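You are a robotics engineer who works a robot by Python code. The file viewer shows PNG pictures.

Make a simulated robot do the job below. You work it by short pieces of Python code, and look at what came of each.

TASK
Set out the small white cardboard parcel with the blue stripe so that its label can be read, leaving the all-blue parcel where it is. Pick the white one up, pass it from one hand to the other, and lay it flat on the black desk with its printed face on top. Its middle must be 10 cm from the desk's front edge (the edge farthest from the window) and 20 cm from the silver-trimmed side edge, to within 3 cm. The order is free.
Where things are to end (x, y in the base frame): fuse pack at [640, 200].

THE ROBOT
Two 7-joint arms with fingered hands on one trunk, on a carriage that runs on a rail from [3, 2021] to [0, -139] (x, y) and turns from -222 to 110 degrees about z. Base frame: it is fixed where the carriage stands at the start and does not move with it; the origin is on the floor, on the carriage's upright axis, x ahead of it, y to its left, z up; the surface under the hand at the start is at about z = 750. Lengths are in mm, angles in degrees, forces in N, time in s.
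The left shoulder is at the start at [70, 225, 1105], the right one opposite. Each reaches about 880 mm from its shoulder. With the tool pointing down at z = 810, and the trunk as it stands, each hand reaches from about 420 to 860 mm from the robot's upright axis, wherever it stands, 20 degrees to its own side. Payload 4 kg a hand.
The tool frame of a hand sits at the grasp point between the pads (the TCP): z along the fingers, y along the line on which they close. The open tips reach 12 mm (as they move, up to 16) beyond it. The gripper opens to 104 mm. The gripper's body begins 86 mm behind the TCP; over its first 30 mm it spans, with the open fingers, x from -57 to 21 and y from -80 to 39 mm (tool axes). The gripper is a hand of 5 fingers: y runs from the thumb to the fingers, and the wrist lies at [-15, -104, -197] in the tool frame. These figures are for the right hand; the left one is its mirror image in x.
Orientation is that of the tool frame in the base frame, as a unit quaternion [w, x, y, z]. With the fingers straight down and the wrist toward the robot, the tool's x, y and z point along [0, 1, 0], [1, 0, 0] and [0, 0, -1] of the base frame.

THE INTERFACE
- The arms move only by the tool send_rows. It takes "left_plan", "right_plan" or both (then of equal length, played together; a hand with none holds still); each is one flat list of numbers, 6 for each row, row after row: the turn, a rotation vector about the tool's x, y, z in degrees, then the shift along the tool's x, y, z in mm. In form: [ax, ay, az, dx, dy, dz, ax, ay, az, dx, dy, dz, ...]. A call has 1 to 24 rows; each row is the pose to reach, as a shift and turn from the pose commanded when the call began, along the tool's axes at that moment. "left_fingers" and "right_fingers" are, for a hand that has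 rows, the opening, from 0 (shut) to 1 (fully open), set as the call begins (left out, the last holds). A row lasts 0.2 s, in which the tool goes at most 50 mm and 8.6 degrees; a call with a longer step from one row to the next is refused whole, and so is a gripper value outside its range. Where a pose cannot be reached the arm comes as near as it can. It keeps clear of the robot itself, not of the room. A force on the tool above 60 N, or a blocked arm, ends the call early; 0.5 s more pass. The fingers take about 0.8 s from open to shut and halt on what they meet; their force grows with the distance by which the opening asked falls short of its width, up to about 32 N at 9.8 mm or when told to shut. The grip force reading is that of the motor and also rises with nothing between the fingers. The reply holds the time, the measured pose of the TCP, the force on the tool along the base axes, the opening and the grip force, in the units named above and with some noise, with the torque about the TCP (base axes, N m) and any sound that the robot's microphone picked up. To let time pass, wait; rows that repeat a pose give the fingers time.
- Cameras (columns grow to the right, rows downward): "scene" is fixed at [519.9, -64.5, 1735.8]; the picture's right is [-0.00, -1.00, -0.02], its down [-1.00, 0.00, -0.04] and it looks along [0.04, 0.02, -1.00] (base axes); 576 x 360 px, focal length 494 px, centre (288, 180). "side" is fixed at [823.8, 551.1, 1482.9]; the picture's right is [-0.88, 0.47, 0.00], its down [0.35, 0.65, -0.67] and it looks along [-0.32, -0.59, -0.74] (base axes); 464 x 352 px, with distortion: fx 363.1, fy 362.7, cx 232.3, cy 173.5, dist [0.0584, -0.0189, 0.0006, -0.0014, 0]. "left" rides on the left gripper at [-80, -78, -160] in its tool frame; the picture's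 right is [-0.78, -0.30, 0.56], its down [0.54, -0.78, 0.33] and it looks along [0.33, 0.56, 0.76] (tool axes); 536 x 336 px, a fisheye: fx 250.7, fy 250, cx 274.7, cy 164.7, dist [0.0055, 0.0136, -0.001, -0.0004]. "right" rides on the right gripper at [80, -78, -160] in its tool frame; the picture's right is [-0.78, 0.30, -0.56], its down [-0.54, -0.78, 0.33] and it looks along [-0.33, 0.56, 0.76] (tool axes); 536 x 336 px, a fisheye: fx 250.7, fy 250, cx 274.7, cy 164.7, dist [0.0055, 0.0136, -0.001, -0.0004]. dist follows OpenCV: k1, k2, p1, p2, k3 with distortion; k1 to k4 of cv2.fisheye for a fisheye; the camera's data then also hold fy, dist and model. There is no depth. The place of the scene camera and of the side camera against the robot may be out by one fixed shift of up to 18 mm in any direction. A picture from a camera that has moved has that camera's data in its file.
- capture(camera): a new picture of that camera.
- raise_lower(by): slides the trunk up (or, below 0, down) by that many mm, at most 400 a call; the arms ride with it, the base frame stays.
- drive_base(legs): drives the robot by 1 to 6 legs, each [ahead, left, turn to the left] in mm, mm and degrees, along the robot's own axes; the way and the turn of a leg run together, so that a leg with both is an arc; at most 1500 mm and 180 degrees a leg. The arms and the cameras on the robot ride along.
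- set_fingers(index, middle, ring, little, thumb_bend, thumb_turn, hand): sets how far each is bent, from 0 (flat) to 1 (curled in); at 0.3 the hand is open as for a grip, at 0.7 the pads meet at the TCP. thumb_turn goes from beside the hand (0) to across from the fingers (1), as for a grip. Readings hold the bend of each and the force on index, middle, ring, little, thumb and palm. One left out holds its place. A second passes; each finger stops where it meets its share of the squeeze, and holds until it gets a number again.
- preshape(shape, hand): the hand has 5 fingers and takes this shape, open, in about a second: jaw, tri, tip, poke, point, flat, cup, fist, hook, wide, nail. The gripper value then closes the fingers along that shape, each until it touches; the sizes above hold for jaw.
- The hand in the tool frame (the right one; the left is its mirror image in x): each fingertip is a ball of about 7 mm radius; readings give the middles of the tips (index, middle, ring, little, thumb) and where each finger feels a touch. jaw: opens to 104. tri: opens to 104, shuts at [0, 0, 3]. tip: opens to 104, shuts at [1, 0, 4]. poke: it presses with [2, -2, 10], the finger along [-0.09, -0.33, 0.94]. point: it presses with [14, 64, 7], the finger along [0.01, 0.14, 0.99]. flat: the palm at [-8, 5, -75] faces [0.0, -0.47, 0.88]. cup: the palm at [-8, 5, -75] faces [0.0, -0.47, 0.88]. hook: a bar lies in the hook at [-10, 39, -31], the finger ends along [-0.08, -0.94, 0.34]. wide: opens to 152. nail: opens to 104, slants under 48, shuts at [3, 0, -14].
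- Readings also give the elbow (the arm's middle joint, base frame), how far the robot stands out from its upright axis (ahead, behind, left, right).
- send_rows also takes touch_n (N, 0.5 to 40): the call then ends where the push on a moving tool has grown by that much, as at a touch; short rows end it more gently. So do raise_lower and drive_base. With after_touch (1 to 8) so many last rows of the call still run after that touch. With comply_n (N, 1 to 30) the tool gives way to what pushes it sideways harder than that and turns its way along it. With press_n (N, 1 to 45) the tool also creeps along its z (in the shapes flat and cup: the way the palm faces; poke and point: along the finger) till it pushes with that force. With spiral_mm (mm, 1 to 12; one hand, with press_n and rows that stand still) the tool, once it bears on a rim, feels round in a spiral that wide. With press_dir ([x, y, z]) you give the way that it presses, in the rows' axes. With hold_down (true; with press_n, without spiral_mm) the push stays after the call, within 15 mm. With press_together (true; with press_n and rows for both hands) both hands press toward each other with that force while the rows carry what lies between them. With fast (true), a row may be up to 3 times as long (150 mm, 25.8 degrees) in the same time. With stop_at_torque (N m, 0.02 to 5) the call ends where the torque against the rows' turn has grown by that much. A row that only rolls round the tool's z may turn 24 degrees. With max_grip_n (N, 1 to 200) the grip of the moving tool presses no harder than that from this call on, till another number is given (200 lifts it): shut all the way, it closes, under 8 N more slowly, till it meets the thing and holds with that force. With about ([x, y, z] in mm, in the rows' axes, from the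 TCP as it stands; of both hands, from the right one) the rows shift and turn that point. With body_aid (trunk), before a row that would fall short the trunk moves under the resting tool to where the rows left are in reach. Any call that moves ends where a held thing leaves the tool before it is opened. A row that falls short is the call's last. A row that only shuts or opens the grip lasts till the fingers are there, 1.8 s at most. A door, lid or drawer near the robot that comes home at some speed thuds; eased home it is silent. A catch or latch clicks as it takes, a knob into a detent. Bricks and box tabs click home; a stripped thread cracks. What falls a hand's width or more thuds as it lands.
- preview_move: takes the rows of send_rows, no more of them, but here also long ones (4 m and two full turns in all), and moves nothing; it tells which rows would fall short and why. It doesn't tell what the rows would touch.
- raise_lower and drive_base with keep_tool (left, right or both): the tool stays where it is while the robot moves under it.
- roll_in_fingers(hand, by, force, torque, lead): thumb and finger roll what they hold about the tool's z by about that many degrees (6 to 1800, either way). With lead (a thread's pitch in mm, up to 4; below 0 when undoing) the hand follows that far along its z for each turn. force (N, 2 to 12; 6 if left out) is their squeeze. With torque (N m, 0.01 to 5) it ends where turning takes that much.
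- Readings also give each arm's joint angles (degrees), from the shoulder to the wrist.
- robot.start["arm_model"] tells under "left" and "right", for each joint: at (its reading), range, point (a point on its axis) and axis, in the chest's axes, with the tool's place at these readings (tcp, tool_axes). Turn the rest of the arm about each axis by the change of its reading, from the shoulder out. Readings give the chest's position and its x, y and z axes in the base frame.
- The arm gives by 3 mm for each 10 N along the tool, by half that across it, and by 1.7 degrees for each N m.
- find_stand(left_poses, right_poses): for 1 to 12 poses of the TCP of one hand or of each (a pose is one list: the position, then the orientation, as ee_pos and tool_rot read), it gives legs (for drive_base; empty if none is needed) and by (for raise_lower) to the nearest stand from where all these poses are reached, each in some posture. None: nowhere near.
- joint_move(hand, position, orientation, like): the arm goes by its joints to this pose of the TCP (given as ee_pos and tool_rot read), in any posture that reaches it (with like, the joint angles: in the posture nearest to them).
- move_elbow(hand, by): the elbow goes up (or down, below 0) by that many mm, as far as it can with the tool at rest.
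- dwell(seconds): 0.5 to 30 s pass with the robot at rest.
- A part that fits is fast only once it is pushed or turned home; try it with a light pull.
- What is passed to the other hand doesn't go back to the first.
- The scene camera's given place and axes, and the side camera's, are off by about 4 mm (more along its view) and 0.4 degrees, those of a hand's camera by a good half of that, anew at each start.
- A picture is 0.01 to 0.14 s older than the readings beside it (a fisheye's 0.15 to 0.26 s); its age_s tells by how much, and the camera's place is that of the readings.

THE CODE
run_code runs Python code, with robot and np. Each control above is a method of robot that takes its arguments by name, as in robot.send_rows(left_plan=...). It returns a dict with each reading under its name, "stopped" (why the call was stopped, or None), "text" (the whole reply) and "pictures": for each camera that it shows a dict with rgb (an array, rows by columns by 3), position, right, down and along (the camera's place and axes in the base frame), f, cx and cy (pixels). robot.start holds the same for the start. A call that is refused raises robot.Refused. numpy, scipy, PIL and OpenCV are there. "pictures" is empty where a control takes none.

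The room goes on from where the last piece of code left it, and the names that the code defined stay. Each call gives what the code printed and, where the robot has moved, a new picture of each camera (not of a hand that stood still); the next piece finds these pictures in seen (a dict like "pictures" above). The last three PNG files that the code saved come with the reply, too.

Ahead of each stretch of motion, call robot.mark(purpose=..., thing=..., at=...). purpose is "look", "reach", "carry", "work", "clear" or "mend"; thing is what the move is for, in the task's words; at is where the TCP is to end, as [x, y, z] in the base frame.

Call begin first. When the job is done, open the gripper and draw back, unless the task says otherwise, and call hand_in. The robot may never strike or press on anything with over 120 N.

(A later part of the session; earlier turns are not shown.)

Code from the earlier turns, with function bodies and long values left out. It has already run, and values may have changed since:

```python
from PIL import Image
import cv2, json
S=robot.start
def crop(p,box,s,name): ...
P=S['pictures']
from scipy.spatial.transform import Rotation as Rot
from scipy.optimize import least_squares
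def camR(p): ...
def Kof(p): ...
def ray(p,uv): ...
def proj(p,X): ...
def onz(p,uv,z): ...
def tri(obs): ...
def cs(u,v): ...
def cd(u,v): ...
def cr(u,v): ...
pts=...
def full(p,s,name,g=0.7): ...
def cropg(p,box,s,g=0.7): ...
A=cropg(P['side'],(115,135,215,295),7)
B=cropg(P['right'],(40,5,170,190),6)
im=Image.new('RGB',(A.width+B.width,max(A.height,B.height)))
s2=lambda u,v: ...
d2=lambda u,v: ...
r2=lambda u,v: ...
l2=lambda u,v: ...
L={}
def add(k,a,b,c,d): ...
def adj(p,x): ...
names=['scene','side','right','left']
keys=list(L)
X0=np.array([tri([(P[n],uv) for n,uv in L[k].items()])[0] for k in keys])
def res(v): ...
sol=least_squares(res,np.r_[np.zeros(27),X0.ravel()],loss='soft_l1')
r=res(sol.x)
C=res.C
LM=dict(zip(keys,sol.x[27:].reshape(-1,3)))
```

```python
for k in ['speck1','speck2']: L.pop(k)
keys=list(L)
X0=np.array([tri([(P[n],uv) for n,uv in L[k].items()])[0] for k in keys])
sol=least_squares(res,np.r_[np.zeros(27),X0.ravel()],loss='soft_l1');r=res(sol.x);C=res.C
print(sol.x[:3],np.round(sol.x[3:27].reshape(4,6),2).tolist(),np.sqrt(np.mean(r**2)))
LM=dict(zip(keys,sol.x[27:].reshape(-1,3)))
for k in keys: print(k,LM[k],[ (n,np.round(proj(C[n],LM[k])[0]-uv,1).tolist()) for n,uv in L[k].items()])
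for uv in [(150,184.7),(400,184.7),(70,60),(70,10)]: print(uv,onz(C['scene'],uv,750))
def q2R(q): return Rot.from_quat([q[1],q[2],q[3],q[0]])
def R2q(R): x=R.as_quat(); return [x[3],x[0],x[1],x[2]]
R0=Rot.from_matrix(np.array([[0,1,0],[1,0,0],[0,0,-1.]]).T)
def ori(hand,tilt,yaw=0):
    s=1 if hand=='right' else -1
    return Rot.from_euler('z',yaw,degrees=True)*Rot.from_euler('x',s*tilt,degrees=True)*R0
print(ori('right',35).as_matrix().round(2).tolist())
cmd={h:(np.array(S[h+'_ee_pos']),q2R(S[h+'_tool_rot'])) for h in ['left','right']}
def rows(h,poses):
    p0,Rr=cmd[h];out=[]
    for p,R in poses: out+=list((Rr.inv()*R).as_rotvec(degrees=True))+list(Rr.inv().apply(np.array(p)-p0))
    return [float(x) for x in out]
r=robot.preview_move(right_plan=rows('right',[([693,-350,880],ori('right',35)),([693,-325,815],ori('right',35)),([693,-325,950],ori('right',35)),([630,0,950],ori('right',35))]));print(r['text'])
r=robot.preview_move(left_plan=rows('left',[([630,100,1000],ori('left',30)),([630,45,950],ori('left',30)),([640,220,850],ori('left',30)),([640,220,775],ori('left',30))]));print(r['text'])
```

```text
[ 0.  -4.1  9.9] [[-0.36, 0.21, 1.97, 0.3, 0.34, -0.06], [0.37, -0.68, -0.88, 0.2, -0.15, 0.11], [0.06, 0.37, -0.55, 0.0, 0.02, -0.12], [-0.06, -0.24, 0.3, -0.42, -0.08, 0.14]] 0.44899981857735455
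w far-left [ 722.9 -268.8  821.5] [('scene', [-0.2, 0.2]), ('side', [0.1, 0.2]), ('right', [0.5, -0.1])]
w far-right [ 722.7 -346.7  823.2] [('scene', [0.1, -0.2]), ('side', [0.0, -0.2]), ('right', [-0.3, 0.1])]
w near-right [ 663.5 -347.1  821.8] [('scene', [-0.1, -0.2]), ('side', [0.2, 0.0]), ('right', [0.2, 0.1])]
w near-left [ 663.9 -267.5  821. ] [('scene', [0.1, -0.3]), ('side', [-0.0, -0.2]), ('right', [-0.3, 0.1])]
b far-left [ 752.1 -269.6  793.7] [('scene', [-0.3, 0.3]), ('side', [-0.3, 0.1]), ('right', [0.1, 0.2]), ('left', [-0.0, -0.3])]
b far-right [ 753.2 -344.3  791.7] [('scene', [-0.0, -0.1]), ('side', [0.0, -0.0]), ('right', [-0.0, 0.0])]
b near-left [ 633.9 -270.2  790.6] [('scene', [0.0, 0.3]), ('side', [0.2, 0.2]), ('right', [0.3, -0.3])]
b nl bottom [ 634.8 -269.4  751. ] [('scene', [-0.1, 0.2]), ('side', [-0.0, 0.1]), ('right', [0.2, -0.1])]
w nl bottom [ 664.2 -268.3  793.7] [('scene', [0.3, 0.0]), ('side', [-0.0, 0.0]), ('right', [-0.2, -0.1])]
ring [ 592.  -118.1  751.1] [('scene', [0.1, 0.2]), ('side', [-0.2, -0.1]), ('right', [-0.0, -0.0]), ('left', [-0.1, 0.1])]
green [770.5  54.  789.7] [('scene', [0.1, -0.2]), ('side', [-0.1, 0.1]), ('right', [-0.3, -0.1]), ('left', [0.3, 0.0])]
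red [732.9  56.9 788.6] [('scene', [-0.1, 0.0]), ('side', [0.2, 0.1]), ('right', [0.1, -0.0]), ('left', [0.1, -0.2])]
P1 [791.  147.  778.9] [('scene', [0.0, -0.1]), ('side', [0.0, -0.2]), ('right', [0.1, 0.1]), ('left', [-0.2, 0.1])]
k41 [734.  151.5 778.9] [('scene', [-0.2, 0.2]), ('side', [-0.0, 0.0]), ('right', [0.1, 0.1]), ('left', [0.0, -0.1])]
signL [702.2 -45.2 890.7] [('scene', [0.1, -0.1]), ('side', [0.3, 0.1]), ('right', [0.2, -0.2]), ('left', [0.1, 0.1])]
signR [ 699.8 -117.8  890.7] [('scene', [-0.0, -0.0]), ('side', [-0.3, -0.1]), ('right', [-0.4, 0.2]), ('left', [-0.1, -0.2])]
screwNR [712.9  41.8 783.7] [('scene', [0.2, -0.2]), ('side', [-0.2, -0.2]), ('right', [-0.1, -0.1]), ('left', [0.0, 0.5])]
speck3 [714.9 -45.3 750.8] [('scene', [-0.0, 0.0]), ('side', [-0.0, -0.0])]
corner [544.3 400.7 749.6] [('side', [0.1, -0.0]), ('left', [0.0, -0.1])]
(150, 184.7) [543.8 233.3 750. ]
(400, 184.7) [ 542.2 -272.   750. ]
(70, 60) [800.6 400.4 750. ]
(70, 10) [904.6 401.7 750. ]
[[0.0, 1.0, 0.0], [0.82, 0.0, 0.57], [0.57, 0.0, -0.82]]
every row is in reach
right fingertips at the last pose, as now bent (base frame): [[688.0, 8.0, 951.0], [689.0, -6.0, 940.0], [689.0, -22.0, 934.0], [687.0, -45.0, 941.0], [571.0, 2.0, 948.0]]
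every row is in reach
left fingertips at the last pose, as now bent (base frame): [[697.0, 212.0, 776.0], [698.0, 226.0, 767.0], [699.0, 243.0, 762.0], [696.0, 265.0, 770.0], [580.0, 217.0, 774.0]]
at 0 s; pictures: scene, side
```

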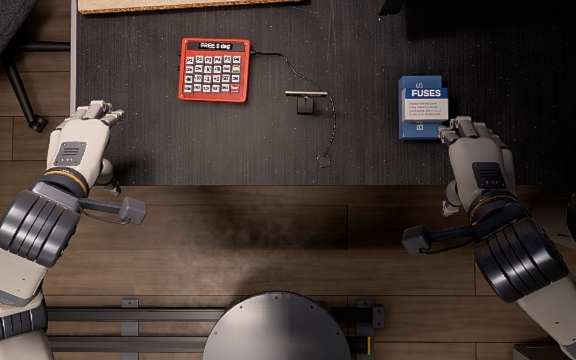

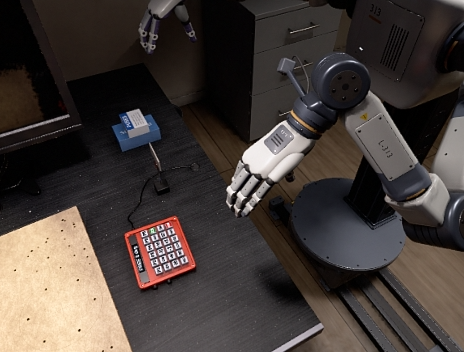

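```python
print('monitor corner',tri([(C['scene'],(1138/3,44/3)),(C['side'],(243/3,383/3))]))
robot.mark(purpose='reach',thing='white parcel with the blue stripe',at=[693,-330,816])
r=robot.preshape(shape='tri',hand='right');print(r['text'])
```

```text
monitor corner (array([ 828.2, -206.5,  918.5]), [np.float64(2.2), np.float64(2.2)])
clock: 0.9
left_ee_pos: [589.0, 213.6, 1000.6]
left_tool_rot: [-0.001, 0.707, 0.707, 0.0]
left_contact_force: [0.5, -0.3, -0.2]
left_ft_torque: [-0.01, -0.01, 0.0]
left_gripper_width: 103.5
left_gripper_force: 0.0
left_shape: jaw
left_bend: [0.3, 0.3, 0.3, 0.3, 0.3, 0.97]
left_finger forces: [0.1, 0.0, 0.0, 0.0, 0.0, 0.1]
left_fingertips: [[-6.0, 58.1, 3.1], [10.7, 58.8, 3.5], [28.7, 60.2, -0.2], [43.1, 56.9, -19.3], [0.8, -59.1, 2.0]]
left_joint angles: [59.2, 31.0, -28.2, 107.2, 39.5, -109.8, 35.0]
left_elbow: [332.5, 393.8, 970.3]
right_ee_pos: [555.8, -285.0, 1030.1]
right_tool_rot: [0.0, 0.707, 0.707, 0.0]
right_contact_force: [0.4, -0.1, -0.4]
right_ft_torque: [0.01, 0.0, 0.01]
right_gripper_width: 101.9
right_gripper_force: 0.0
right_shape: tri
right_bend: [0.31, 0.3, 0.92, 0.92, 0.3, 0.97]
right_finger forces: [0.1, 0.1, 0.0, 0.0, 0.0, 0.0]
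right_fingertips: [[8.9, 57.8, 2.9], [-8.5, 59.1, 4.1], [-24.7, -7.8, -50.4], [-35.7, -9.0, -56.8], [-0.4, -59.4, 0.9]]
right_joint angles: [71.8, 55.6, -43.8, 110.9, -117.2, 96.4, -138.4]
right_elbow: [269.5, -497.2, 1054.4]
trunk travel left (down, up): [-600.0, 340.0]
robot x, y, heading: [-3.1, -0.3, -0.2]
stands out: [664.0, 228.0, 2242.0, 578.0]
chest position: [0.4, 0.1, 1103.9]
chest axes: [[1.0, 0.0, 0.0], [0.0, 1.0, 0.0], [0.0, 0.0, 1.0]]
at 1 s; pictures: scene, side
```

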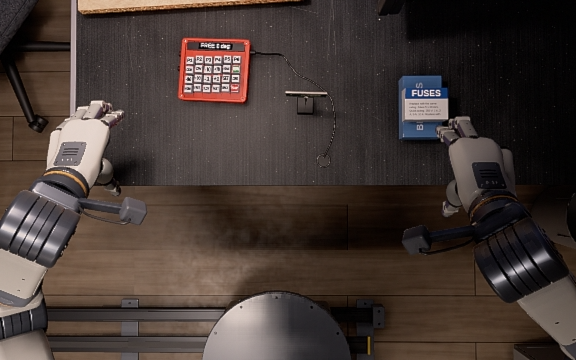

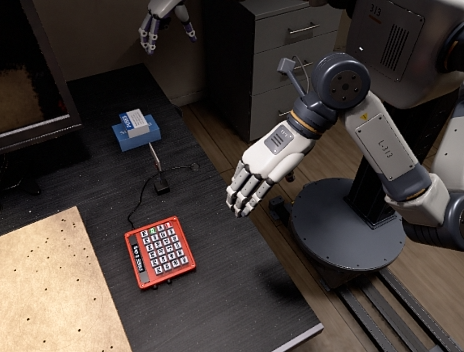

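```python
from scipy.spatial.transform import Slerp
from math import comb
def path(h,ctrl,R1,n=None,vmax=42,wmax=7,rot_end=1.0):
    """Bezier from the commanded pose through control points, eased"""
    p0,Ra=cmd[h];cp=np.array([p0]+[np.array(c,float) for c in ctrl]);m=len(cp)-1
    t=np.linspace(0,1,400);B=sum(comb(m,i)*(t**i*(1-t)**(m-i))[:,None]*cp[i] for i in range(m+1))
    s=np.r_[0,np.cumsum(np.linalg.norm(np.diff(B,axis=0),axis=1))];Ln=max(s[-1],1e-6)
    sl=Slerp([0,1],Rot.concatenate([Ra,R1]));ang=np.degrees((Ra.inv()*R1).magnitude())
    if n is None: n=int(max(2,np.ceil(1.3*Ln/vmax),np.ceil(1.3*ang/wmax/rot_end)))
    out=[]
    for i in range(1,n+1):
        u=i/n;e=0.4*u+0.6*(3*u*u-2*u**3)
        out.append((np.array([np.interp(e*Ln,s,B[:,j]) for j in range(3)]),sl(min(1,e/rot_end))))
    return out
def show(r,hs=('left','right')):
    print('t',r['clock'],'stopped',r['stopped'])
    for h in hs:
        R=q2R(r[h+'_tool_rot'])
        print(h,r[h+'_ee_pos'],'eul',(R*R0.inv()).as_euler('xyz',degrees=True),'F',r[h+'_contact_force'],'T',r[h+'_ft_torque'],'w',r[h+'_gripper_width'],'g',r[h+'_gripper_force'],r[h+'_finger forces'])
        print('   tips',(R.apply(np.array(r[h+'_fingertips']))+r[h+'_ee_pos']).round(1).tolist(),'q',r[h+'_joint angles'],'elbow',r[h+'_elbow'])
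    ex=[l for l in r['text'].split('\n') if not l.startswith(('left_','right_','clock','trunk','robot x','stands','chest'))]
    print(ex)
def go(left=None,right=None,**kw):
    a={}
    if left: a['left_plan']=rows('left',left)
    if right: a['right_plan']=rows('right',right)
    r=robot.send_rows(**a,**kw)
    for h,pl in (('left',left),('right',right)):
        if pl: cmd[h]=(np.array(pl[-1][0],float),pl[-1][1]) if not r['stopped'] else (np.array(r[h+'_ee_pos']),q2R(r[h+'_tool_rot']))
    show(r,[h for h,pl in (('left',left),('right',right)) if pl]);return r
RR=ori('right',35,-0.5)
pl=path('right',[[660,-350,980],[693,-358,872]],RR)
print(len(pl),robot.preview_move(right_plan=rows('right',pl))['text'])
robot.mark(purpose='reach',thing='white parcel with the blue stripe',at=[693,-333,814])
r=go(right=pl,right_fingers=0.86)
```

```text
8 every row is in reach
right fingertips at the last pose, as now bent (base frame): [[752.0, -348.0, 875.0], [752.0, -363.0, 863.0], [685.0, -407.0, 899.0], [684.0, -419.0, 897.0], [634.0, -355.0, 870.0]]
t 3.0 stopped None
right [693.0, -357.1, 872.7] eul [35.   0.1 -0.7] F [-0.1, -0.5, -0.1] T [-0.01, -0.01, 0.04] w 88.7 g 0.1 [0.0, 0.0, 0.0, 0.0, 0.0, 0.0]
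   tips [[744.5, -348.0, 874.3], [745.4, -362.7, 864.7], [685.6, -409.7, 904.1], [684.5, -422.2, 902.2], [639.3, -355.0, 870.3]] q [53.6, 47.3, -34.6, 63.0, -93.4, 61.6, -171.7] elbow [273.8, -467.5, 977.7]
["right joints allow a turn about the tool's z of: [100.0, 0.0]"]
at 3 s; pictures: scene, right, side
```

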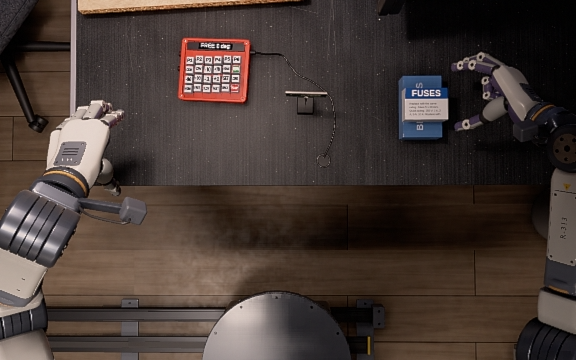

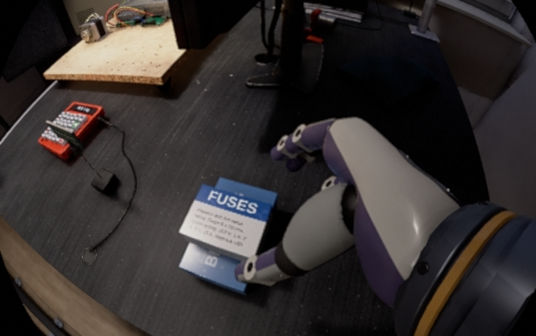

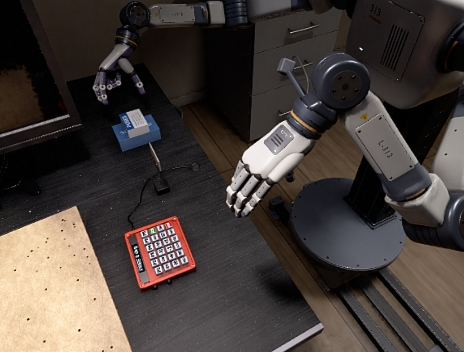

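```python
p=robot.capture(camera='right')['pictures']['right']
xr=sol.x[3:27].reshape(4,6)
def hadj(p,n):
    i=names.index(n);D=camR(p)@camR(P[n]).T
    return adj(p,np.r_[D@xr[i,:3],D@xr[i,3:]])
from PIL import ImageDraw
def overlay(p,box,s,Xs,name=None,g=0.7,lines=None):
    im=cropg(p,box,s,g);d=ImageDraw.Draw(im)
    U=(proj(p,np.array(Xs))+.5-box[:2])*s
    for u,v in U: d.ellipse([u-3,v-3,u+3,v+3],outline=(255,0,0),width=2)
    for a,b in (lines or []): d.line([tuple(U[a]),tuple(U[b])],fill=(0,255,0))
    if name: im.save(name)
    return im
pr1=hadj(p,'right')
tipsR=q2R(r['right_tool_rot']).apply(np.array(r['right_fingertips']))+r['right_ee_pos']
overlay(pr1,(165,130,325,300),6,[LM[k] for k in pts]+list(tipsR),'a.png')
print(robot.preview_move(right_plan=rows('right',[([693,-333,814],RR),([693,-333,870],RR),([660,-280,930],RR),([630,-150,950],RR),([630,0,950],RR),([630,50,930],RR)]))['text'])
```

```text
right hand would fall short: row 1 (row 1: joint 7 at its end (1 is at the shoulder); short by 7.0 mm and 0.0 degrees; another posture of the arm reaches the last pose; with body_aid the robot looks for a place from which the rows are in reach)
right fingertips at the last pose, as now bent (base frame): [[682.0, 60.0, 932.0], [682.0, 45.0, 921.0], [623.0, -2.0, 961.0], [622.0, -14.0, 960.0], [577.0, 53.0, 927.0]]
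at 3 s; pictures: scene, side, a.png
```

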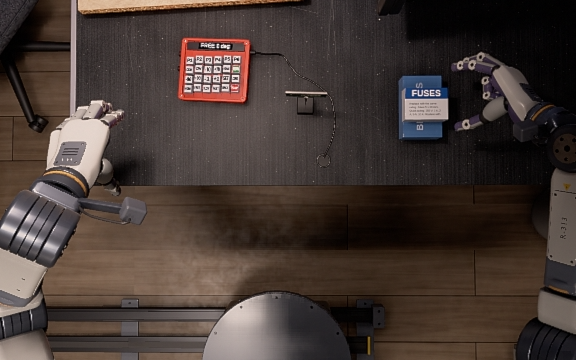

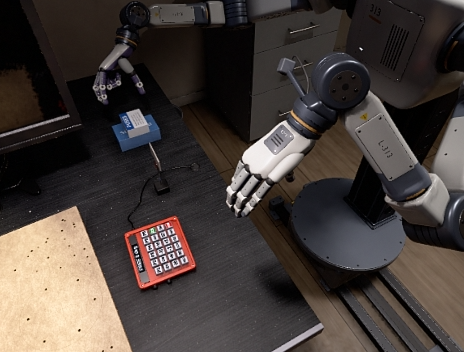

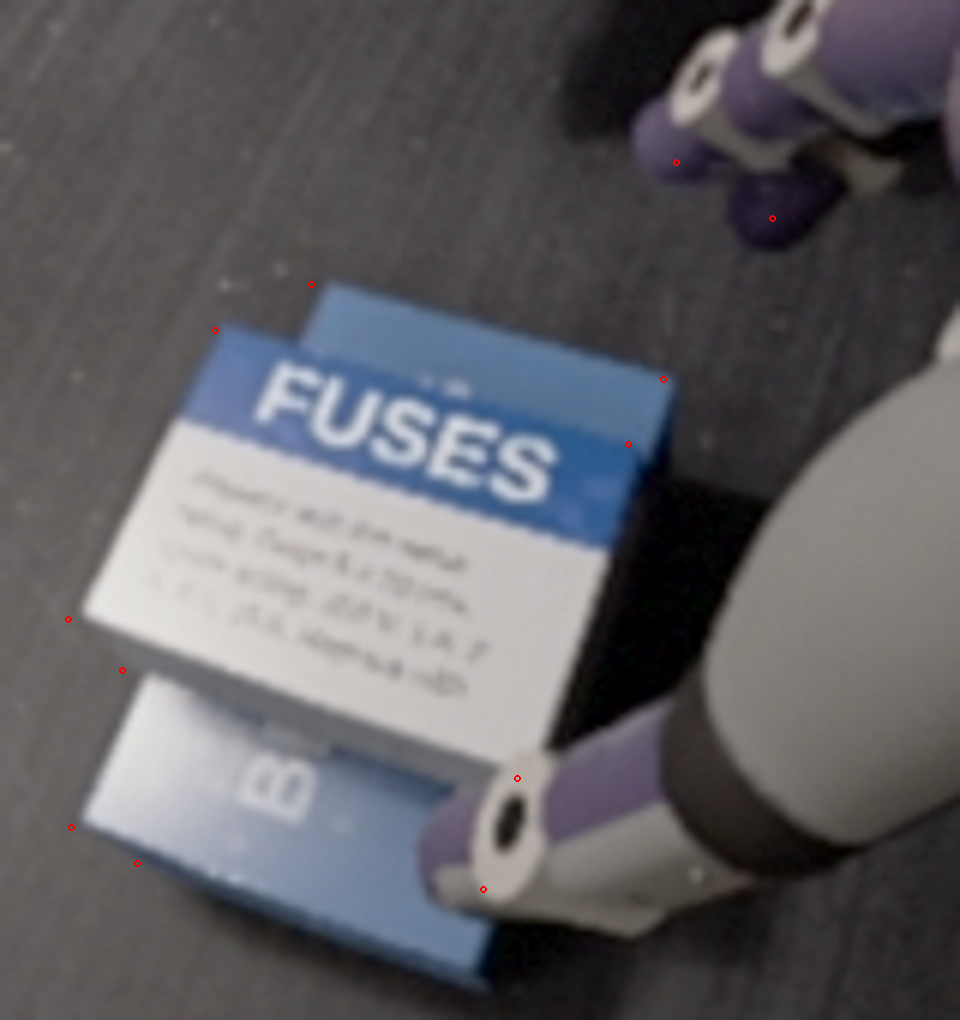

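```python
AM=S['arm_model']
def fk(h,q,chest=np.array([0.4,0.1,1103.9])):
    m=AM[h];R=np.eye(3);t=np.zeros(3);J=[]
    for a,pt,q0,qq in zip(m['axis'],m['point'],m['at'],q):
        a=np.array(a)/np.linalg.norm(a);pt=np.array(pt);J.append(R@pt+t+chest)
        Rj=Rot.from_rotvec(a*np.radians(qq-q0)).as_matrix();t=R@(pt-Rj@pt)+t;R=R@Rj
    return R@np.array(m['tcp'])+t+chest,Rot.from_matrix(R@np.array(m['tool_axes']).T),J
def ik(h,p,R,q0,q3=None,chest=np.array([0.4,0.1,1103.9])):
    def f(q):
        a,b,_=fk(h,q,chest);return np.r_[a-p,5*(b.inv()*R).as_rotvec(degrees=True),1e-3*(q-q0),0 if q3 is None else q[2]-q3]
    return least_squares(f,q0).x
q=np.array(r['right_joint angles']);print(fk('right',q)[0])
for tilt in [35,32,30]:
    for q3 in [-20,-35,-50,-65]:
        qq=ik('right',np.array([694,-334,814]),ori('right',tilt,-.5),q,q3);print(tilt,qq,fk('right',qq)[2][3])
for tilt in [35,33,31,29]:
    pl=path('right',[[694,-338,850],[694,-334,814]],ori('right',tilt,-.5),n=5)
    print(tilt,robot.preview_move(right_plan=rows('right',pl))['text'].split('\n')[0])
```

```text
[ 694.3 -356.3  871. ]
35 [  44.    38.3  -20.    62.7 -105.5   63.1 -175.1] [ 272.3 -430.2  922.1]
35 [  48.4   44.6  -35.    62.7  -94.4   55.7 -173.6] [ 268.4 -455.3  949.9]
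35 [  54.5   49.1  -50.    62.7  -84.    49.2 -173.7] [ 268.4 -471.9  978.3]
35 [  61.7   52.1  -65.    62.7  -73.7   43.5 -175.3] [ 271.1 -481.9 1005.5]
32 [  44.    38.1  -20.    64.4 -109.2   63.8 -173.8] [ 272.9 -429.1  921.5]
32 [  48.5   44.5  -35.    64.4  -98.5   56.3 -171.7] [ 268.8 -455.   950.1]
32 [  54.7   49.2  -50.    64.4  -88.6   49.6 -171.2] [ 268.8 -472.1  979.2]
32 [  62.1   52.2  -65.    64.4  -78.9   43.8 -172.1] [ 271.4 -482.3 1007.2]
30 [  44.    37.9  -20.    65.4 -111.7   64.3 -173. ] [ 273.4 -428.2  921. ]
30 [  48.6   44.4  -35.    65.4 -101.2   56.8 -170.5] [ 269.3 -454.7  950.2]
30 [  54.9   49.1  -50.    65.4  -91.6   50.1 -169.5] [ 269.2 -472.   979.7]
30 [  62.4   52.2  -65.    65.4  -82.3   44.1 -170. ] [ 271.7 -482.3 1008.1]
35 right hand would fall short: row 5 (row 5: joint 7 at its end (1 is at the shoulder); short by 9.0 mm and 0.0 degrees; another posture of the arm reaches the last pose; with body_aid the robot looks for a place from which the rows are in reach)
33 every row is in reach
31 every row is in reach
29 every row is in reach
at 3 s; pictures: scene, side
```

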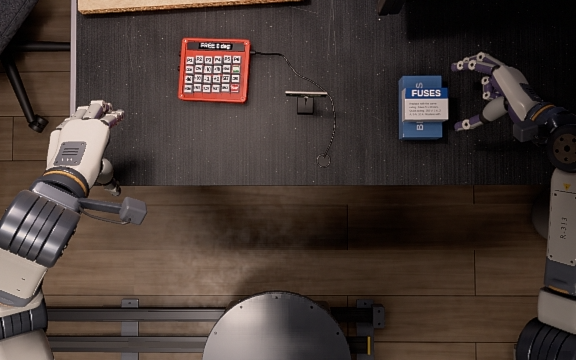

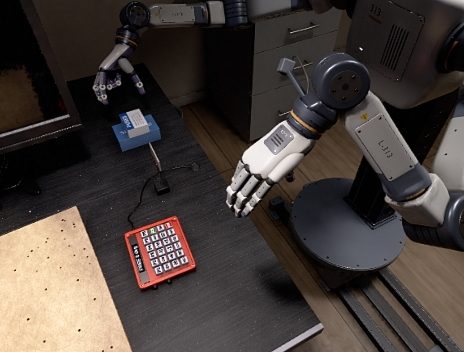

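```python
RR=ori('right',30,-0.5)
pl=path('right',[[694.5,-339,850],[694.5,-333.5,814]],RR,n=5)
print(robot.preview_move(right_plan=rows('right',pl))['text'].split('\n')[0])
r=go(right=pl)
p=robot.capture(camera='right')['pictures']['right'];pr2=hadj(p,'right')
tipsR=q2R(r['right_tool_rot']).apply(np.array(r['right_fingertips']))+r['right_ee_pos']
overlay(pr2,(165,110,365,310),5,[LM[k] for k in pts]+list(tipsR),'a.png')
ps=adj(robot.capture(camera='side')['pictures']['side'],np.r_[xr[1,:3]+sol.x[:3],xr[1,3:]])
overlay(ps,(85,70,185,170),9,list(tipsR),'b.png')
```

```text
every row is in reach
t 4.5 stopped None
right [695.6, -332.7, 812.3] eul [30.   0.1 -0.3] F [-0.5, -0.7, 0.1] T [0.02, 0.0, 0.02] w 88.7 g 0.1 [0.0, 0.0, 0.0, 0.0, 0.0, 0.0]
   tips [[747.1, -323.1, 813.1], [748.1, -338.6, 804.8], [688.6, -382.4, 848.1], [687.5, -395.0, 847.3], [641.9, -331.2, 809.7]] q [49.9, 45.1, -38.2, 64.7, -99.0, 55.3, -170.8] elbow [271.3, -456.8, 957.2]
["right joints allow a turn about the tool's z of: [100.0, 0.0]"]
at 5 s; pictures: scene, right, side, a.png, b.png
```

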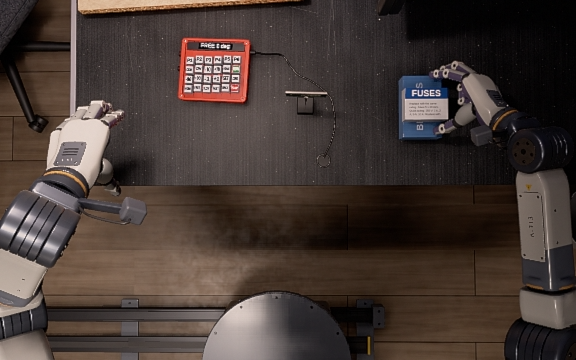

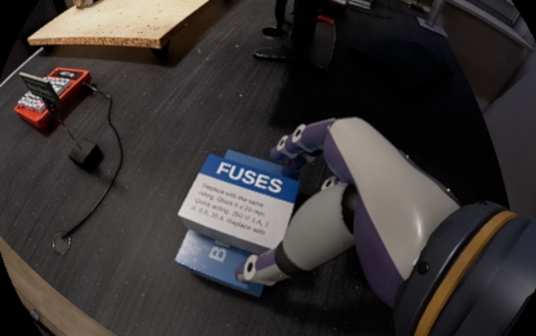

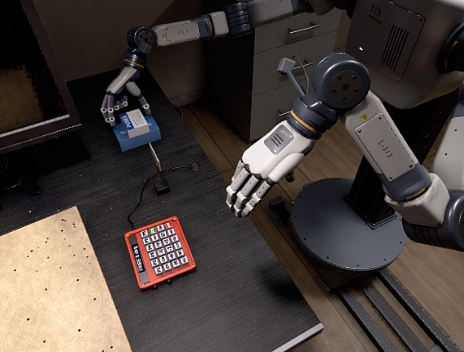

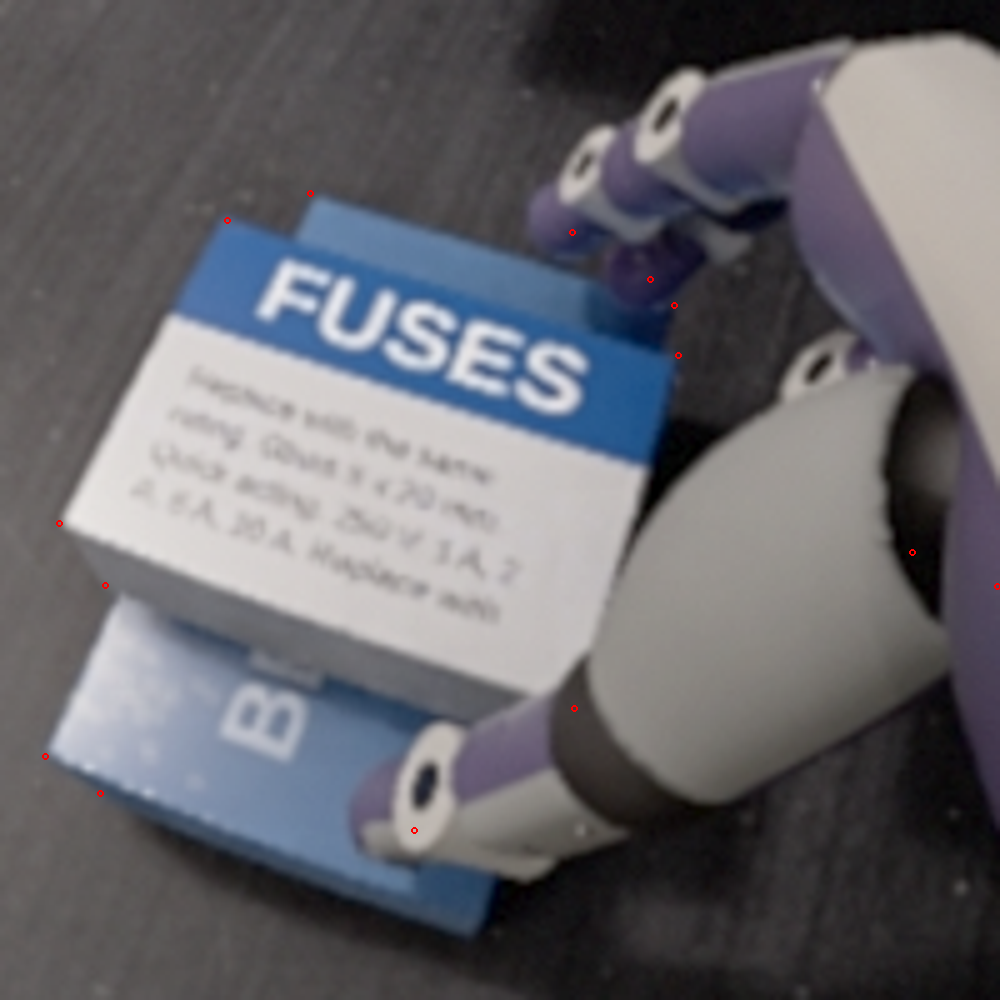

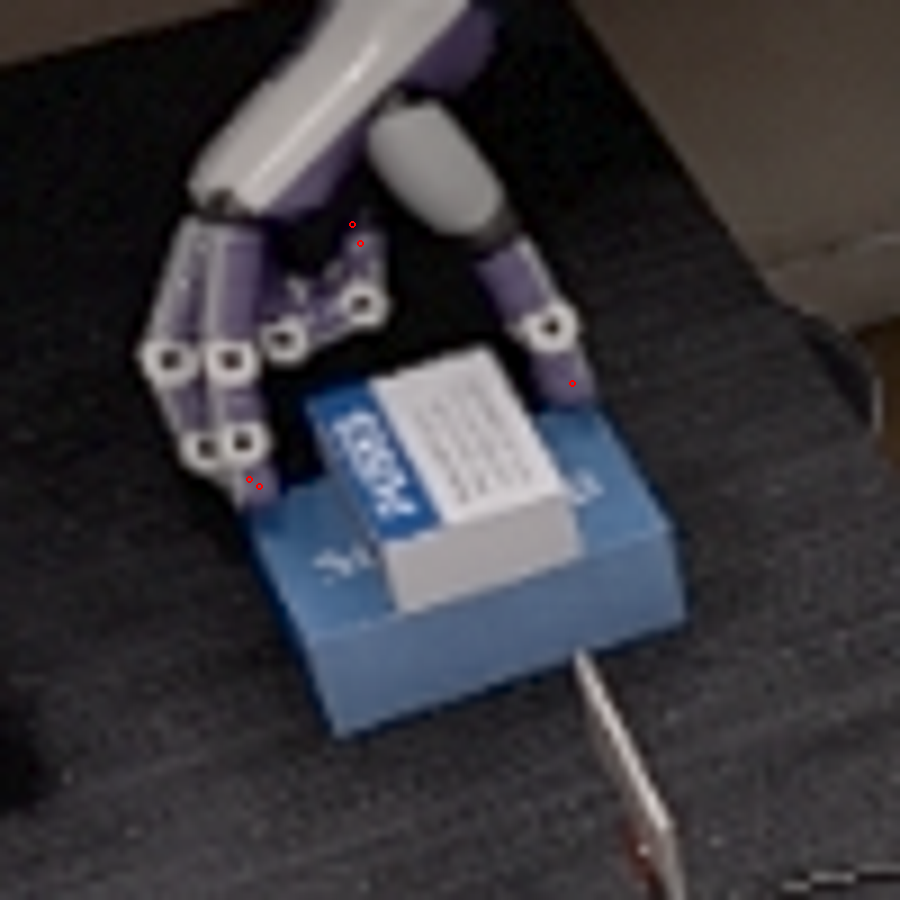

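```python
r=go(right=[([693.3,-333,815],RR)],right_fingers=0.0,max_grip_n=14)
print(r['text'])
```

```text
t 5.2 stopped None
right [694.3, -330.9, 813.7] eul [30.1  0.  -0.3] F [0.0, 0.5, -0.1] T [0.0, 0.03, -0.02] w 71.7 g 0.1 [0.0, 0.1, 0.0, 0.0, 0.0, 0.0]
   tips [[737.6, -322.4, 814.8], [736.8, -337.1, 805.6], [687.2, -380.7, 849.4], [686.1, -393.3, 848.6], [650.1, -329.2, 810.8]] q [49.8, 45.4, -38.3, 65.4, -99.1, 55.3, -170.2] elbow [270.4, -458.5, 958.5]
["right joints allow a turn about the tool's z of: [110.0, 0.0]"]
clock: 5.2
left_ee_pos: [589.0, 213.5, 1000.6]
left_tool_rot: [-0.001, 0.707, 0.707, 0.0]
left_contact_force: [-0.9, 0.4, -0.1]
left_ft_torque: [-0.02, 0.0, 0.02]
left_gripper_width: 103.5
left_gripper_force: 0.1
left_shape: jaw
left_bend: [0.3, 0.3, 0.3, 0.3, 0.3, 0.97]
left_finger forces: [0.1, 0.1, 0.0, 0.1, 0.0, 0.1]
left_fingertips: [[-6.0, 58.1, 3.1], [10.7, 58.8, 3.5], [28.7, 60.2, -0.2], [43.1, 56.9, -19.3], [0.8, -59.1, 2.0]]
left_joint angles: [59.2, 31.0, -28.2, 107.2, 39.5, -109.8, 35.0]
left_elbow: [332.5, 393.8, 970.3]
right_ee_pos: [694.3, -330.9, 813.7]
right_tool_rot: [-0.183, 0.685, 0.681, 0.184]
right_contact_force: [0.0, 0.5, -0.1]
right_ft_torque: [0.0, 0.03, -0.02]
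right_gripper_width: 71.7
right_gripper_force: 0.1
right_shape: tri
right_bend: [0.42, 0.42, 0.95, 0.96, 0.43, 0.99]
right_finger forces: [0.0, 0.1, 0.0, 0.0, 0.0, 0.0]
right_fingertips: [[8.1, 43.2, 3.4], [-9.2, 42.5, 4.0], [-25.2, -6.8, -55.9], [-36.5, -7.8, -61.5], [-0.2, -44.2, 3.2]]
right_joint angles: [49.8, 45.4, -38.3, 65.4, -99.1, 55.3, -170.2]
right_elbow: [270.4, -458.5, 958.5]
right joints allow a turn about the tool's z of: [110.0, 0.0]
trunk travel left (down, up): [-600.0, 340.0]
robot x, y, heading: [-3.1, -0.3, -0.2]
stands out: [765.0, 228.0, 2242.0, 536.0]
chest position: [0.4, 0.1, 1103.9]
chest axes: [[1.0, 0.0, 0.0], [0.0, 1.0, 0.0], [0.0, 0.0, 1.0]]
at 5 s; pictures: scene, right, side
```

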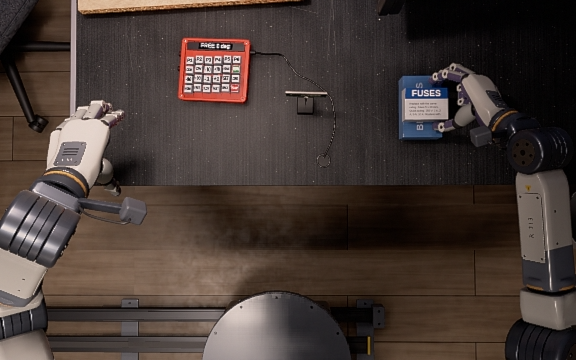

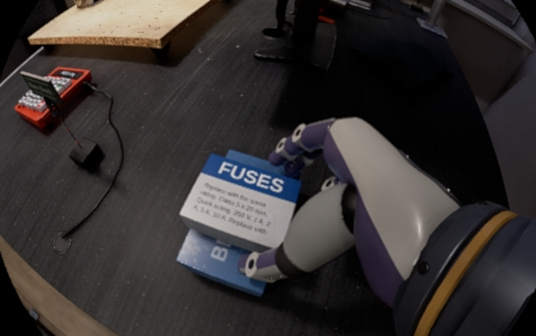

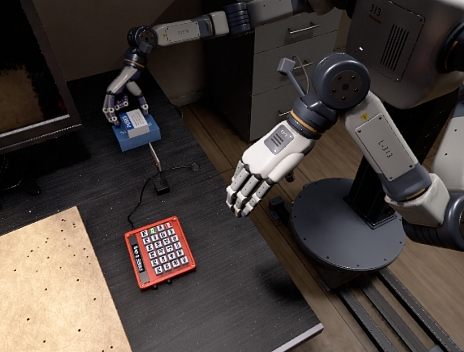

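```python
r=robot.capture(camera='right');print(r['text'])
pr3=hadj(r['pictures']['right'],'right')
overlay(pr3,(165,110,365,310),5,[LM[k] for k in pts],'a.png')
```

```text
taken
at 6 s; pictures: a.png
```

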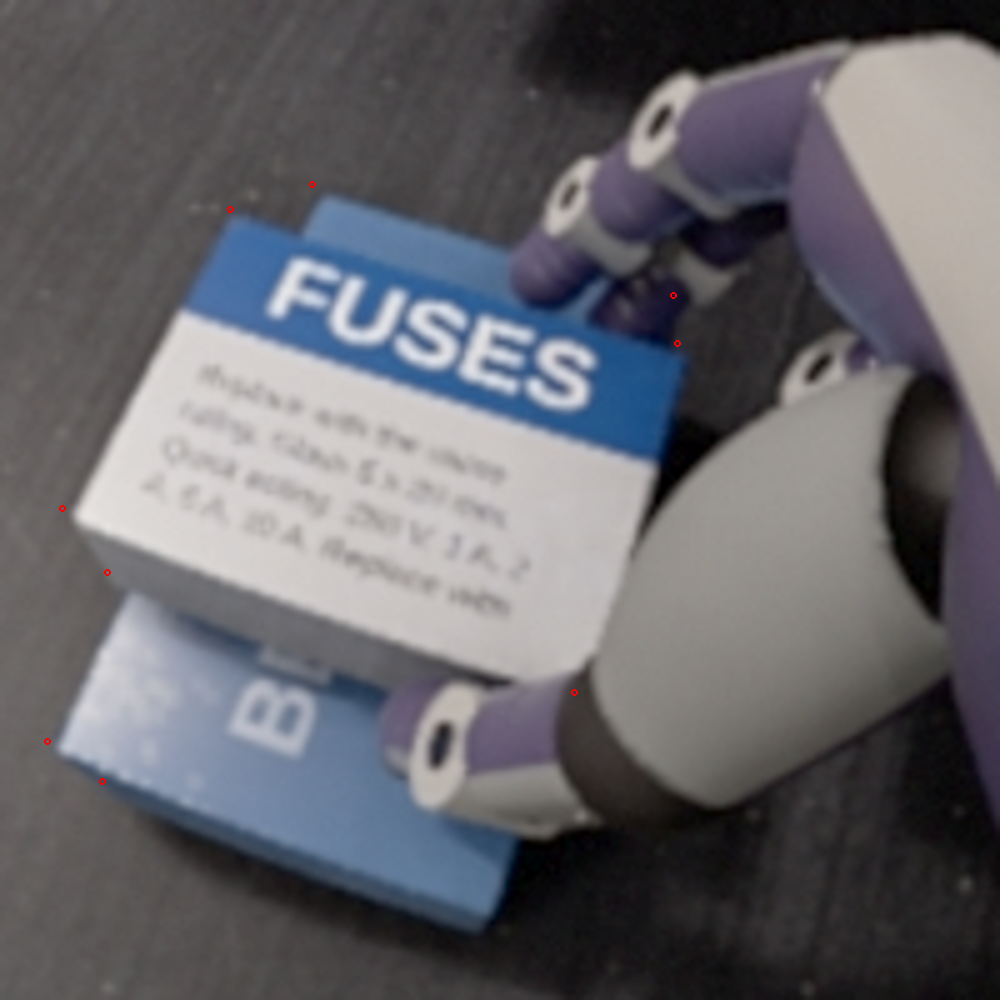

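```python
robot.mark(purpose='reach',thing='white parcel with the blue stripe (left hand readies for the handover)',at=[625,110,975])
r=robot.preshape(shape='tri',hand='left');show(r);print(r['text'])
rg=r
```

```text
t 6.6 stopped None
left [589.0, 213.5, 1000.6] eul [0.1 0.1 0. ] F [0.0, 0.0, 0.5] T [0.03, 0.0, 0.01] w 101.8 g 0.0 [0.0, 0.0, 0.0, 0.0, 0.0, 0.0]
   tips [[647.1, 206.0, 997.3], [648.2, 223.1, 996.6], [581.1, 238.4, 1051.6], [579.9, 250.7, 1056.5], [529.9, 214.3, 998.7]] q [59.2, 31.0, -28.2, 107.3, 39.5, -109.8, 35.0] elbow [332.5, 393.8, 970.3]
right [694.3, -331.1, 813.6] eul [30.   0.1 -0.3] F [-1.2, 0.0, -0.1] T [0.0, -0.02, -0.02] w 54.4 g 14.2 [6.4, 6.6, 0.0, 0.0, 12.9, 0.1]
   tips [[729.2, -322.0, 813.5], [728.4, -335.6, 806.6], [687.2, -383.9, 855.1], [687.3, -394.8, 854.0], [659.4, -329.0, 810.7]] q [49.8, 45.4, -38.2, 65.4, -99.1, 55.3, -170.3] elbow [270.4, -458.5, 958.5]
[]
clock: 6.6
left_ee_pos: [589.0, 213.5, 1000.6]
left_tool_rot: [-0.001, 0.707, 0.707, 0.0]
left_contact_force: [0.0, 0.0, 0.5]
left_ft_torque: [0.03, 0.0, 0.01]
left_gripper_width: 101.8
left_gripper_force: 0.0
left_shape: tri
left_bend: [0.31, 0.3, 0.92, 0.93, 0.3, 0.97]
left_finger forces: [0.0, 0.0, 0.0, 0.0, 0.0, 0.0]
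left_fingertips: [[-7.5, 58.1, 3.2], [9.6, 59.2, 3.9], [25.0, -8.0, -51.0], [37.3, -9.2, -55.8], [0.8, -59.1, 2.0]]
left_joint angles: [59.2, 31.0, -28.2, 107.3, 39.5, -109.8, 35.0]
left_elbow: [332.5, 393.8, 970.3]
right_ee_pos: [694.3, -331.1, 813.6]
right_tool_rot: [-0.183, 0.685, 0.681, 0.183]
right_contact_force: [-1.2, 0.0, -0.1]
right_ft_torque: [0.0, -0.02, -0.02]
right_gripper_width: 54.4
right_gripper_force: 14.2
right_shape: tri
right_bend: [0.49, 0.49, 0.99, 1.0, 0.5, 1.0]
right_finger forces: [6.4, 6.6, 0.0, 0.0, 12.9, 0.1]
right_fingertips: [[8.0, 34.8, 4.7], [-7.2, 34.1, 3.9], [-25.0, -6.9, -62.3], [-35.0, -6.7, -66.9], [0.2, -34.9, 3.5]]
right_touch: [[7.6, 29.8, 3.4], [-7.7, 29.5, 4.4], -, -, [0.5, -29.9, 3.6]]
right_joint angles: [49.8, 45.4, -38.2, 65.4, -99.1, 55.3, -170.3]
right_elbow: [270.4, -458.5, 958.5]
trunk travel left (down, up): [-600.0, 340.0]
robot x, y, heading: [-3.1, -0.3, -0.2]
stands out: [762.0, 228.0, 2242.0, 536.0]
chest position: [0.4, 0.1, 1103.9]
chest axes: [[1.0, 0.0, 0.0], [0.0, 1.0, 0.0], [0.0, 0.0, 1.0]]
at 7 s; pictures: scene, right, side
```

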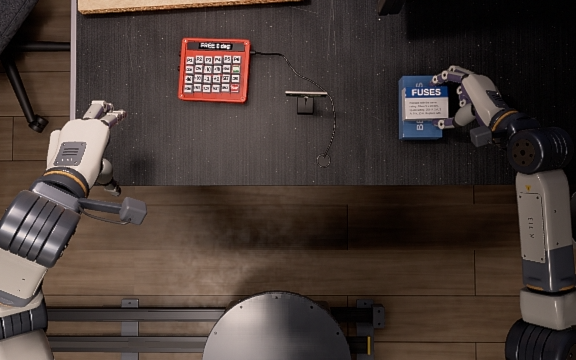

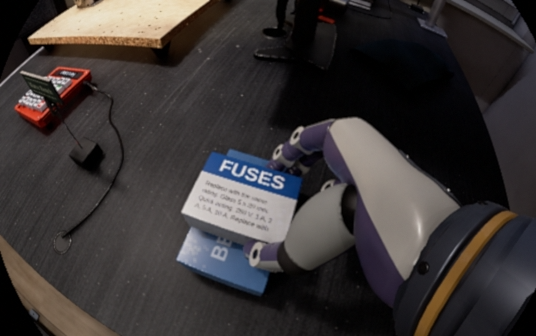

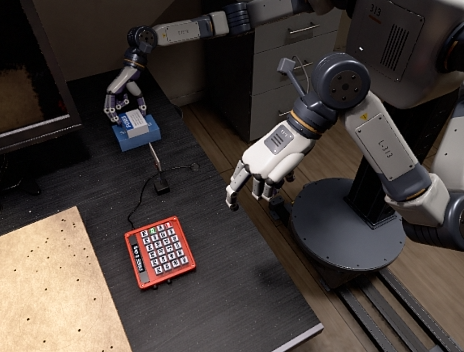

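```python
RRh=ori('right',30,0);RL=ori('left',35,0)
plR=path('right',[[693,-333,930],[650,-330,950],[625,-200,945],[630,17,935]],RRh,n=15)
plL=path('left',[[610,170,1000],[630,112,982]],RL,n=15)
for a in plR: print(a[0])
print(robot.preview_move(right_plan=rows('right',plR),left_plan=rows('left',plL))['text'])
pad=lambda pl,n: pl+[pl[-1]]*(n-len(pl))
ex=[([630,80,955],RL),([630,66,935],RL)]
print(robot.preview_move(right_plan=rows('right',pad(plR,17)),left_plan=rows('left',plL+ex))['text'])
cR=RRh.apply([80,-78,-160])+[630,17,935];cL=RL.apply([-80,-78,-160])+[630,66,935];print(cR,cL)
qR=ik('right',np.array([630,17,935]),RRh,np.array(r['right_joint angles']));qL=ik('left',np.array([630,66,935]),RL,np.array(r['left_joint angles']))
print(qR,qL,np.array(fk('right',qR)[2]),np.array(fk('left',qL)[2]))
qL=ik('left',np.array([642,224,772]),RL,qL);print(qL,np.array(fk('left',qL)[2]))
```

```text
[ 693.  -333.   830.4]
[ 691.3 -332.5  852. ]
[ 686.8 -330.1  878.4]
[ 677.2 -320.8  906.5]
[ 663.7 -297.3  927.3]
[ 652.1 -263.7  937. ]
[ 643.7 -226.4  940.8]
[ 637.8 -187.9  941.8]
[ 633.9 -149.7  941.4]
[ 631.4 -112.8  940.4]
[630.1 -78.2 939.2]
[629.5 -47.  937.9]
[629.5 -20.  936.7]
[629.7   1.6 935.7]
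[630.  17. 935.]
every row is in reach
left fingertips at the last pose, as now bent (base frame): [[687.0, 102.0, 985.0], [688.0, 116.0, 974.0], [621.0, 160.0, 1010.0], [620.0, 173.0, 1007.0], [570.0, 109.0, 981.0]]
right fingertips at the last pose, as now bent (base frame): [[665.0, 27.0, 935.0], [665.0, 13.0, 927.0], [623.0, -35.0, 976.0], [623.0, -47.0, 975.0], [595.0, 19.0, 932.0]]
every row is in reach
left fingertips at the last pose, as now bent (base frame): [[687.0, 56.0, 938.0], [688.0, 70.0, 927.0], [621.0, 114.0, 963.0], [620.0, 127.0, 960.0], [570.0, 63.0, 934.0]]
right fingertips at the last pose, as now bent (base frame): [[665.0, 27.0, 935.0], [665.0, 13.0, 927.0], [623.0, -35.0, 976.0], [623.0, -47.0, 975.0], [595.0, 19.0, 932.0]]
[ 552.     6.3 1113.6] [ 552.    92.2 1112. ]
[  58.7   18.7  -47.1   95.5 -138.    77.  -115.9] [ 44.1  15.9 -21.1  99.6  40.5 -84.2  45.6] [[  70.4 -154.9 1103.9]
 [  70.4 -224.9 1103.9]
 [ 152.9 -257.7 1053.7]
 [ 356.5 -320.3  945.7]
 [ 422.3 -251.5  988.5]
 [ 525.6  -94.7 1098.3]
 [ 558.7  -72.6 1060.3]] [[  70.4  155.1 1103.9]
 [  70.4  225.1 1103.9]
 [ 138.6  253.1 1033.4]
 [ 312.5  311.3  880.5]
 [ 391.3  275.8  938.9]
 [ 525.5  191.5 1088. ]
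 [ 558.7  166.3 1052. ]]
[ 27.4  26.1  -9.1  84.6  54.4 -66.   16.7] [[  70.4  155.1 1103.9]
 [  70.4  225.1 1103.9]
 [ 112.5  270.1 1022.6]
 [ 229.   372.1  840.8]
 [ 332.1  371.   856.4]
 [ 537.5  349.5  925. ]
 [ 570.7  324.3  889. ]]
at 7 s; pictures: scene, side
```

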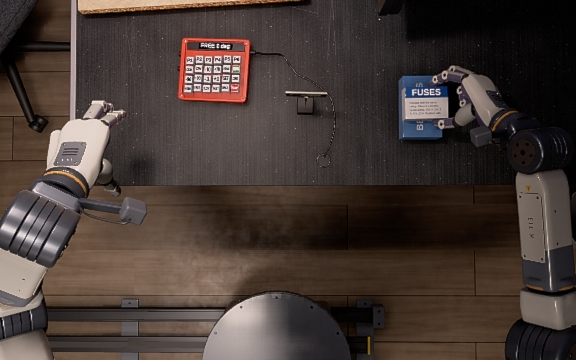

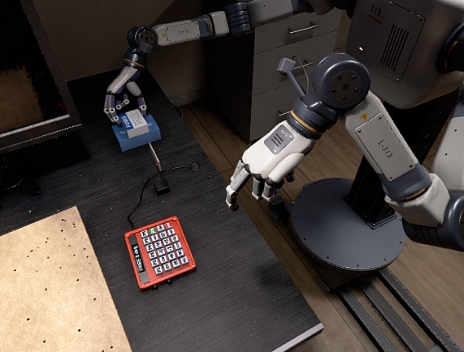

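```python
robot.mark(purpose='carry',thing='white parcel with the blue stripe',at=[630,17,935])
r=go(right=plR,left=plL,left_fingers=0.86)
print([l for l in r['text'].split('\n') if 'touch' in l])
def fadj(p,n):
    i=names.index(n);return adj(p,np.r_[xr[i,:3]+sol.x[:3],xr[i,3:]])
def cams(): return {n:(fadj if n in('scene','side') else hadj)(robot.capture(camera=n)['pictures'][n],n) for n in names}
Q=cams()
W0=np.array([LM[k] for k in ['w far-left','w far-right','w near-right','w near-left']])
Rg=q2R(rg['right_tool_rot']);Wt=Rg.inv().apply(W0-rg['right_ee_pos'])
W=q2R(r['right_tool_rot']).apply(Wt)+r['right_ee_pos'];print(W)
def autobox(p,X,w): 
    c=proj(p,np.mean(X,0))[0];return (int(c[0]-w/2),int(c[1]-w/2),int(c[0]-w/2)+w,int(c[1]-w/2)+w)
BX={n:autobox(Q[n],W,w) for n,w in zip(names,[100,100,200,200])};print(BX)
ims=[overlay(Q[n],BX[n],800//(BX[n][2]-BX[n][0]),W) for n in names]
im=Image.new('RGB',(1600,800));im.paste(ims[0],(0,0));im.paste(ims[1],(800,0));im.save('a.png')
im=Image.new('RGB',(1600,800));im.paste(ims[2],(0,0));im.paste(ims[3],(800,0));im.save('b.png')
```

```text
t 10.1 stopped None
left [629.7, 110.4, 982.7] eul [-35.    0.1   0.1] F [-0.2, 0.7, -0.2] T [0.02, 0.0, 0.01] w 89.4 g 0.0 [0.1, 0.0, 0.0, 0.0, 0.1, 0.0]
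   tips [[680.5, 99.8, 983.2], [681.0, 115.9, 974.7], [622.7, 162.5, 1013.8], [621.9, 175.2, 1012.8], [576.6, 108.9, 979.7]] q [50.5, 24.9, -22.5, 99.9, 50.9, -85.4, 48.1] elbow [322.0, 360.1, 923.0]
right [630.4, 17.6, 934.7] eul [30.   0.1 -0.3] F [-0.3, -0.7, -0.5] T [-0.02, 0.01, 0.0] w 53.6 g 14.1 [6.2, 6.9, 0.0, 0.1, 13.4, 0.1]
   tips [[664.7, 26.2, 935.6], [665.3, 11.3, 926.7], [626.3, -36.6, 979.8], [623.6, -49.2, 977.3], [595.4, 18.4, 931.7]] q [62.9, 21.9, -53.7, 95.3, -134.7, 73.2, -111.4] elbow [364.4, -335.3, 966.5]
["left joints allow a turn about the tool's z of: [130.0, -150.0]", "right joints allow a turn about the tool's z of: [130.0, -40.0]"]
['right_touch: [[7.7, 29.4, 3.8], [-8.8, 30.0, 3.7], -, -, [-1.3, -30.3, 2.9]]']
[[659.   79.9 942.6]
 [658.8   2.  944.3]
 [599.6   1.6 942.9]
 [600.   81.2 942.1]]
{'scene': (181, 79, 281, 179), 'side': (151, 108, 251, 208), 'right': (143, 97, 343, 297), 'left': (244, 108, 444, 308)}
at 10 s; pictures: scene, right, left, side, a.png, b.png
```

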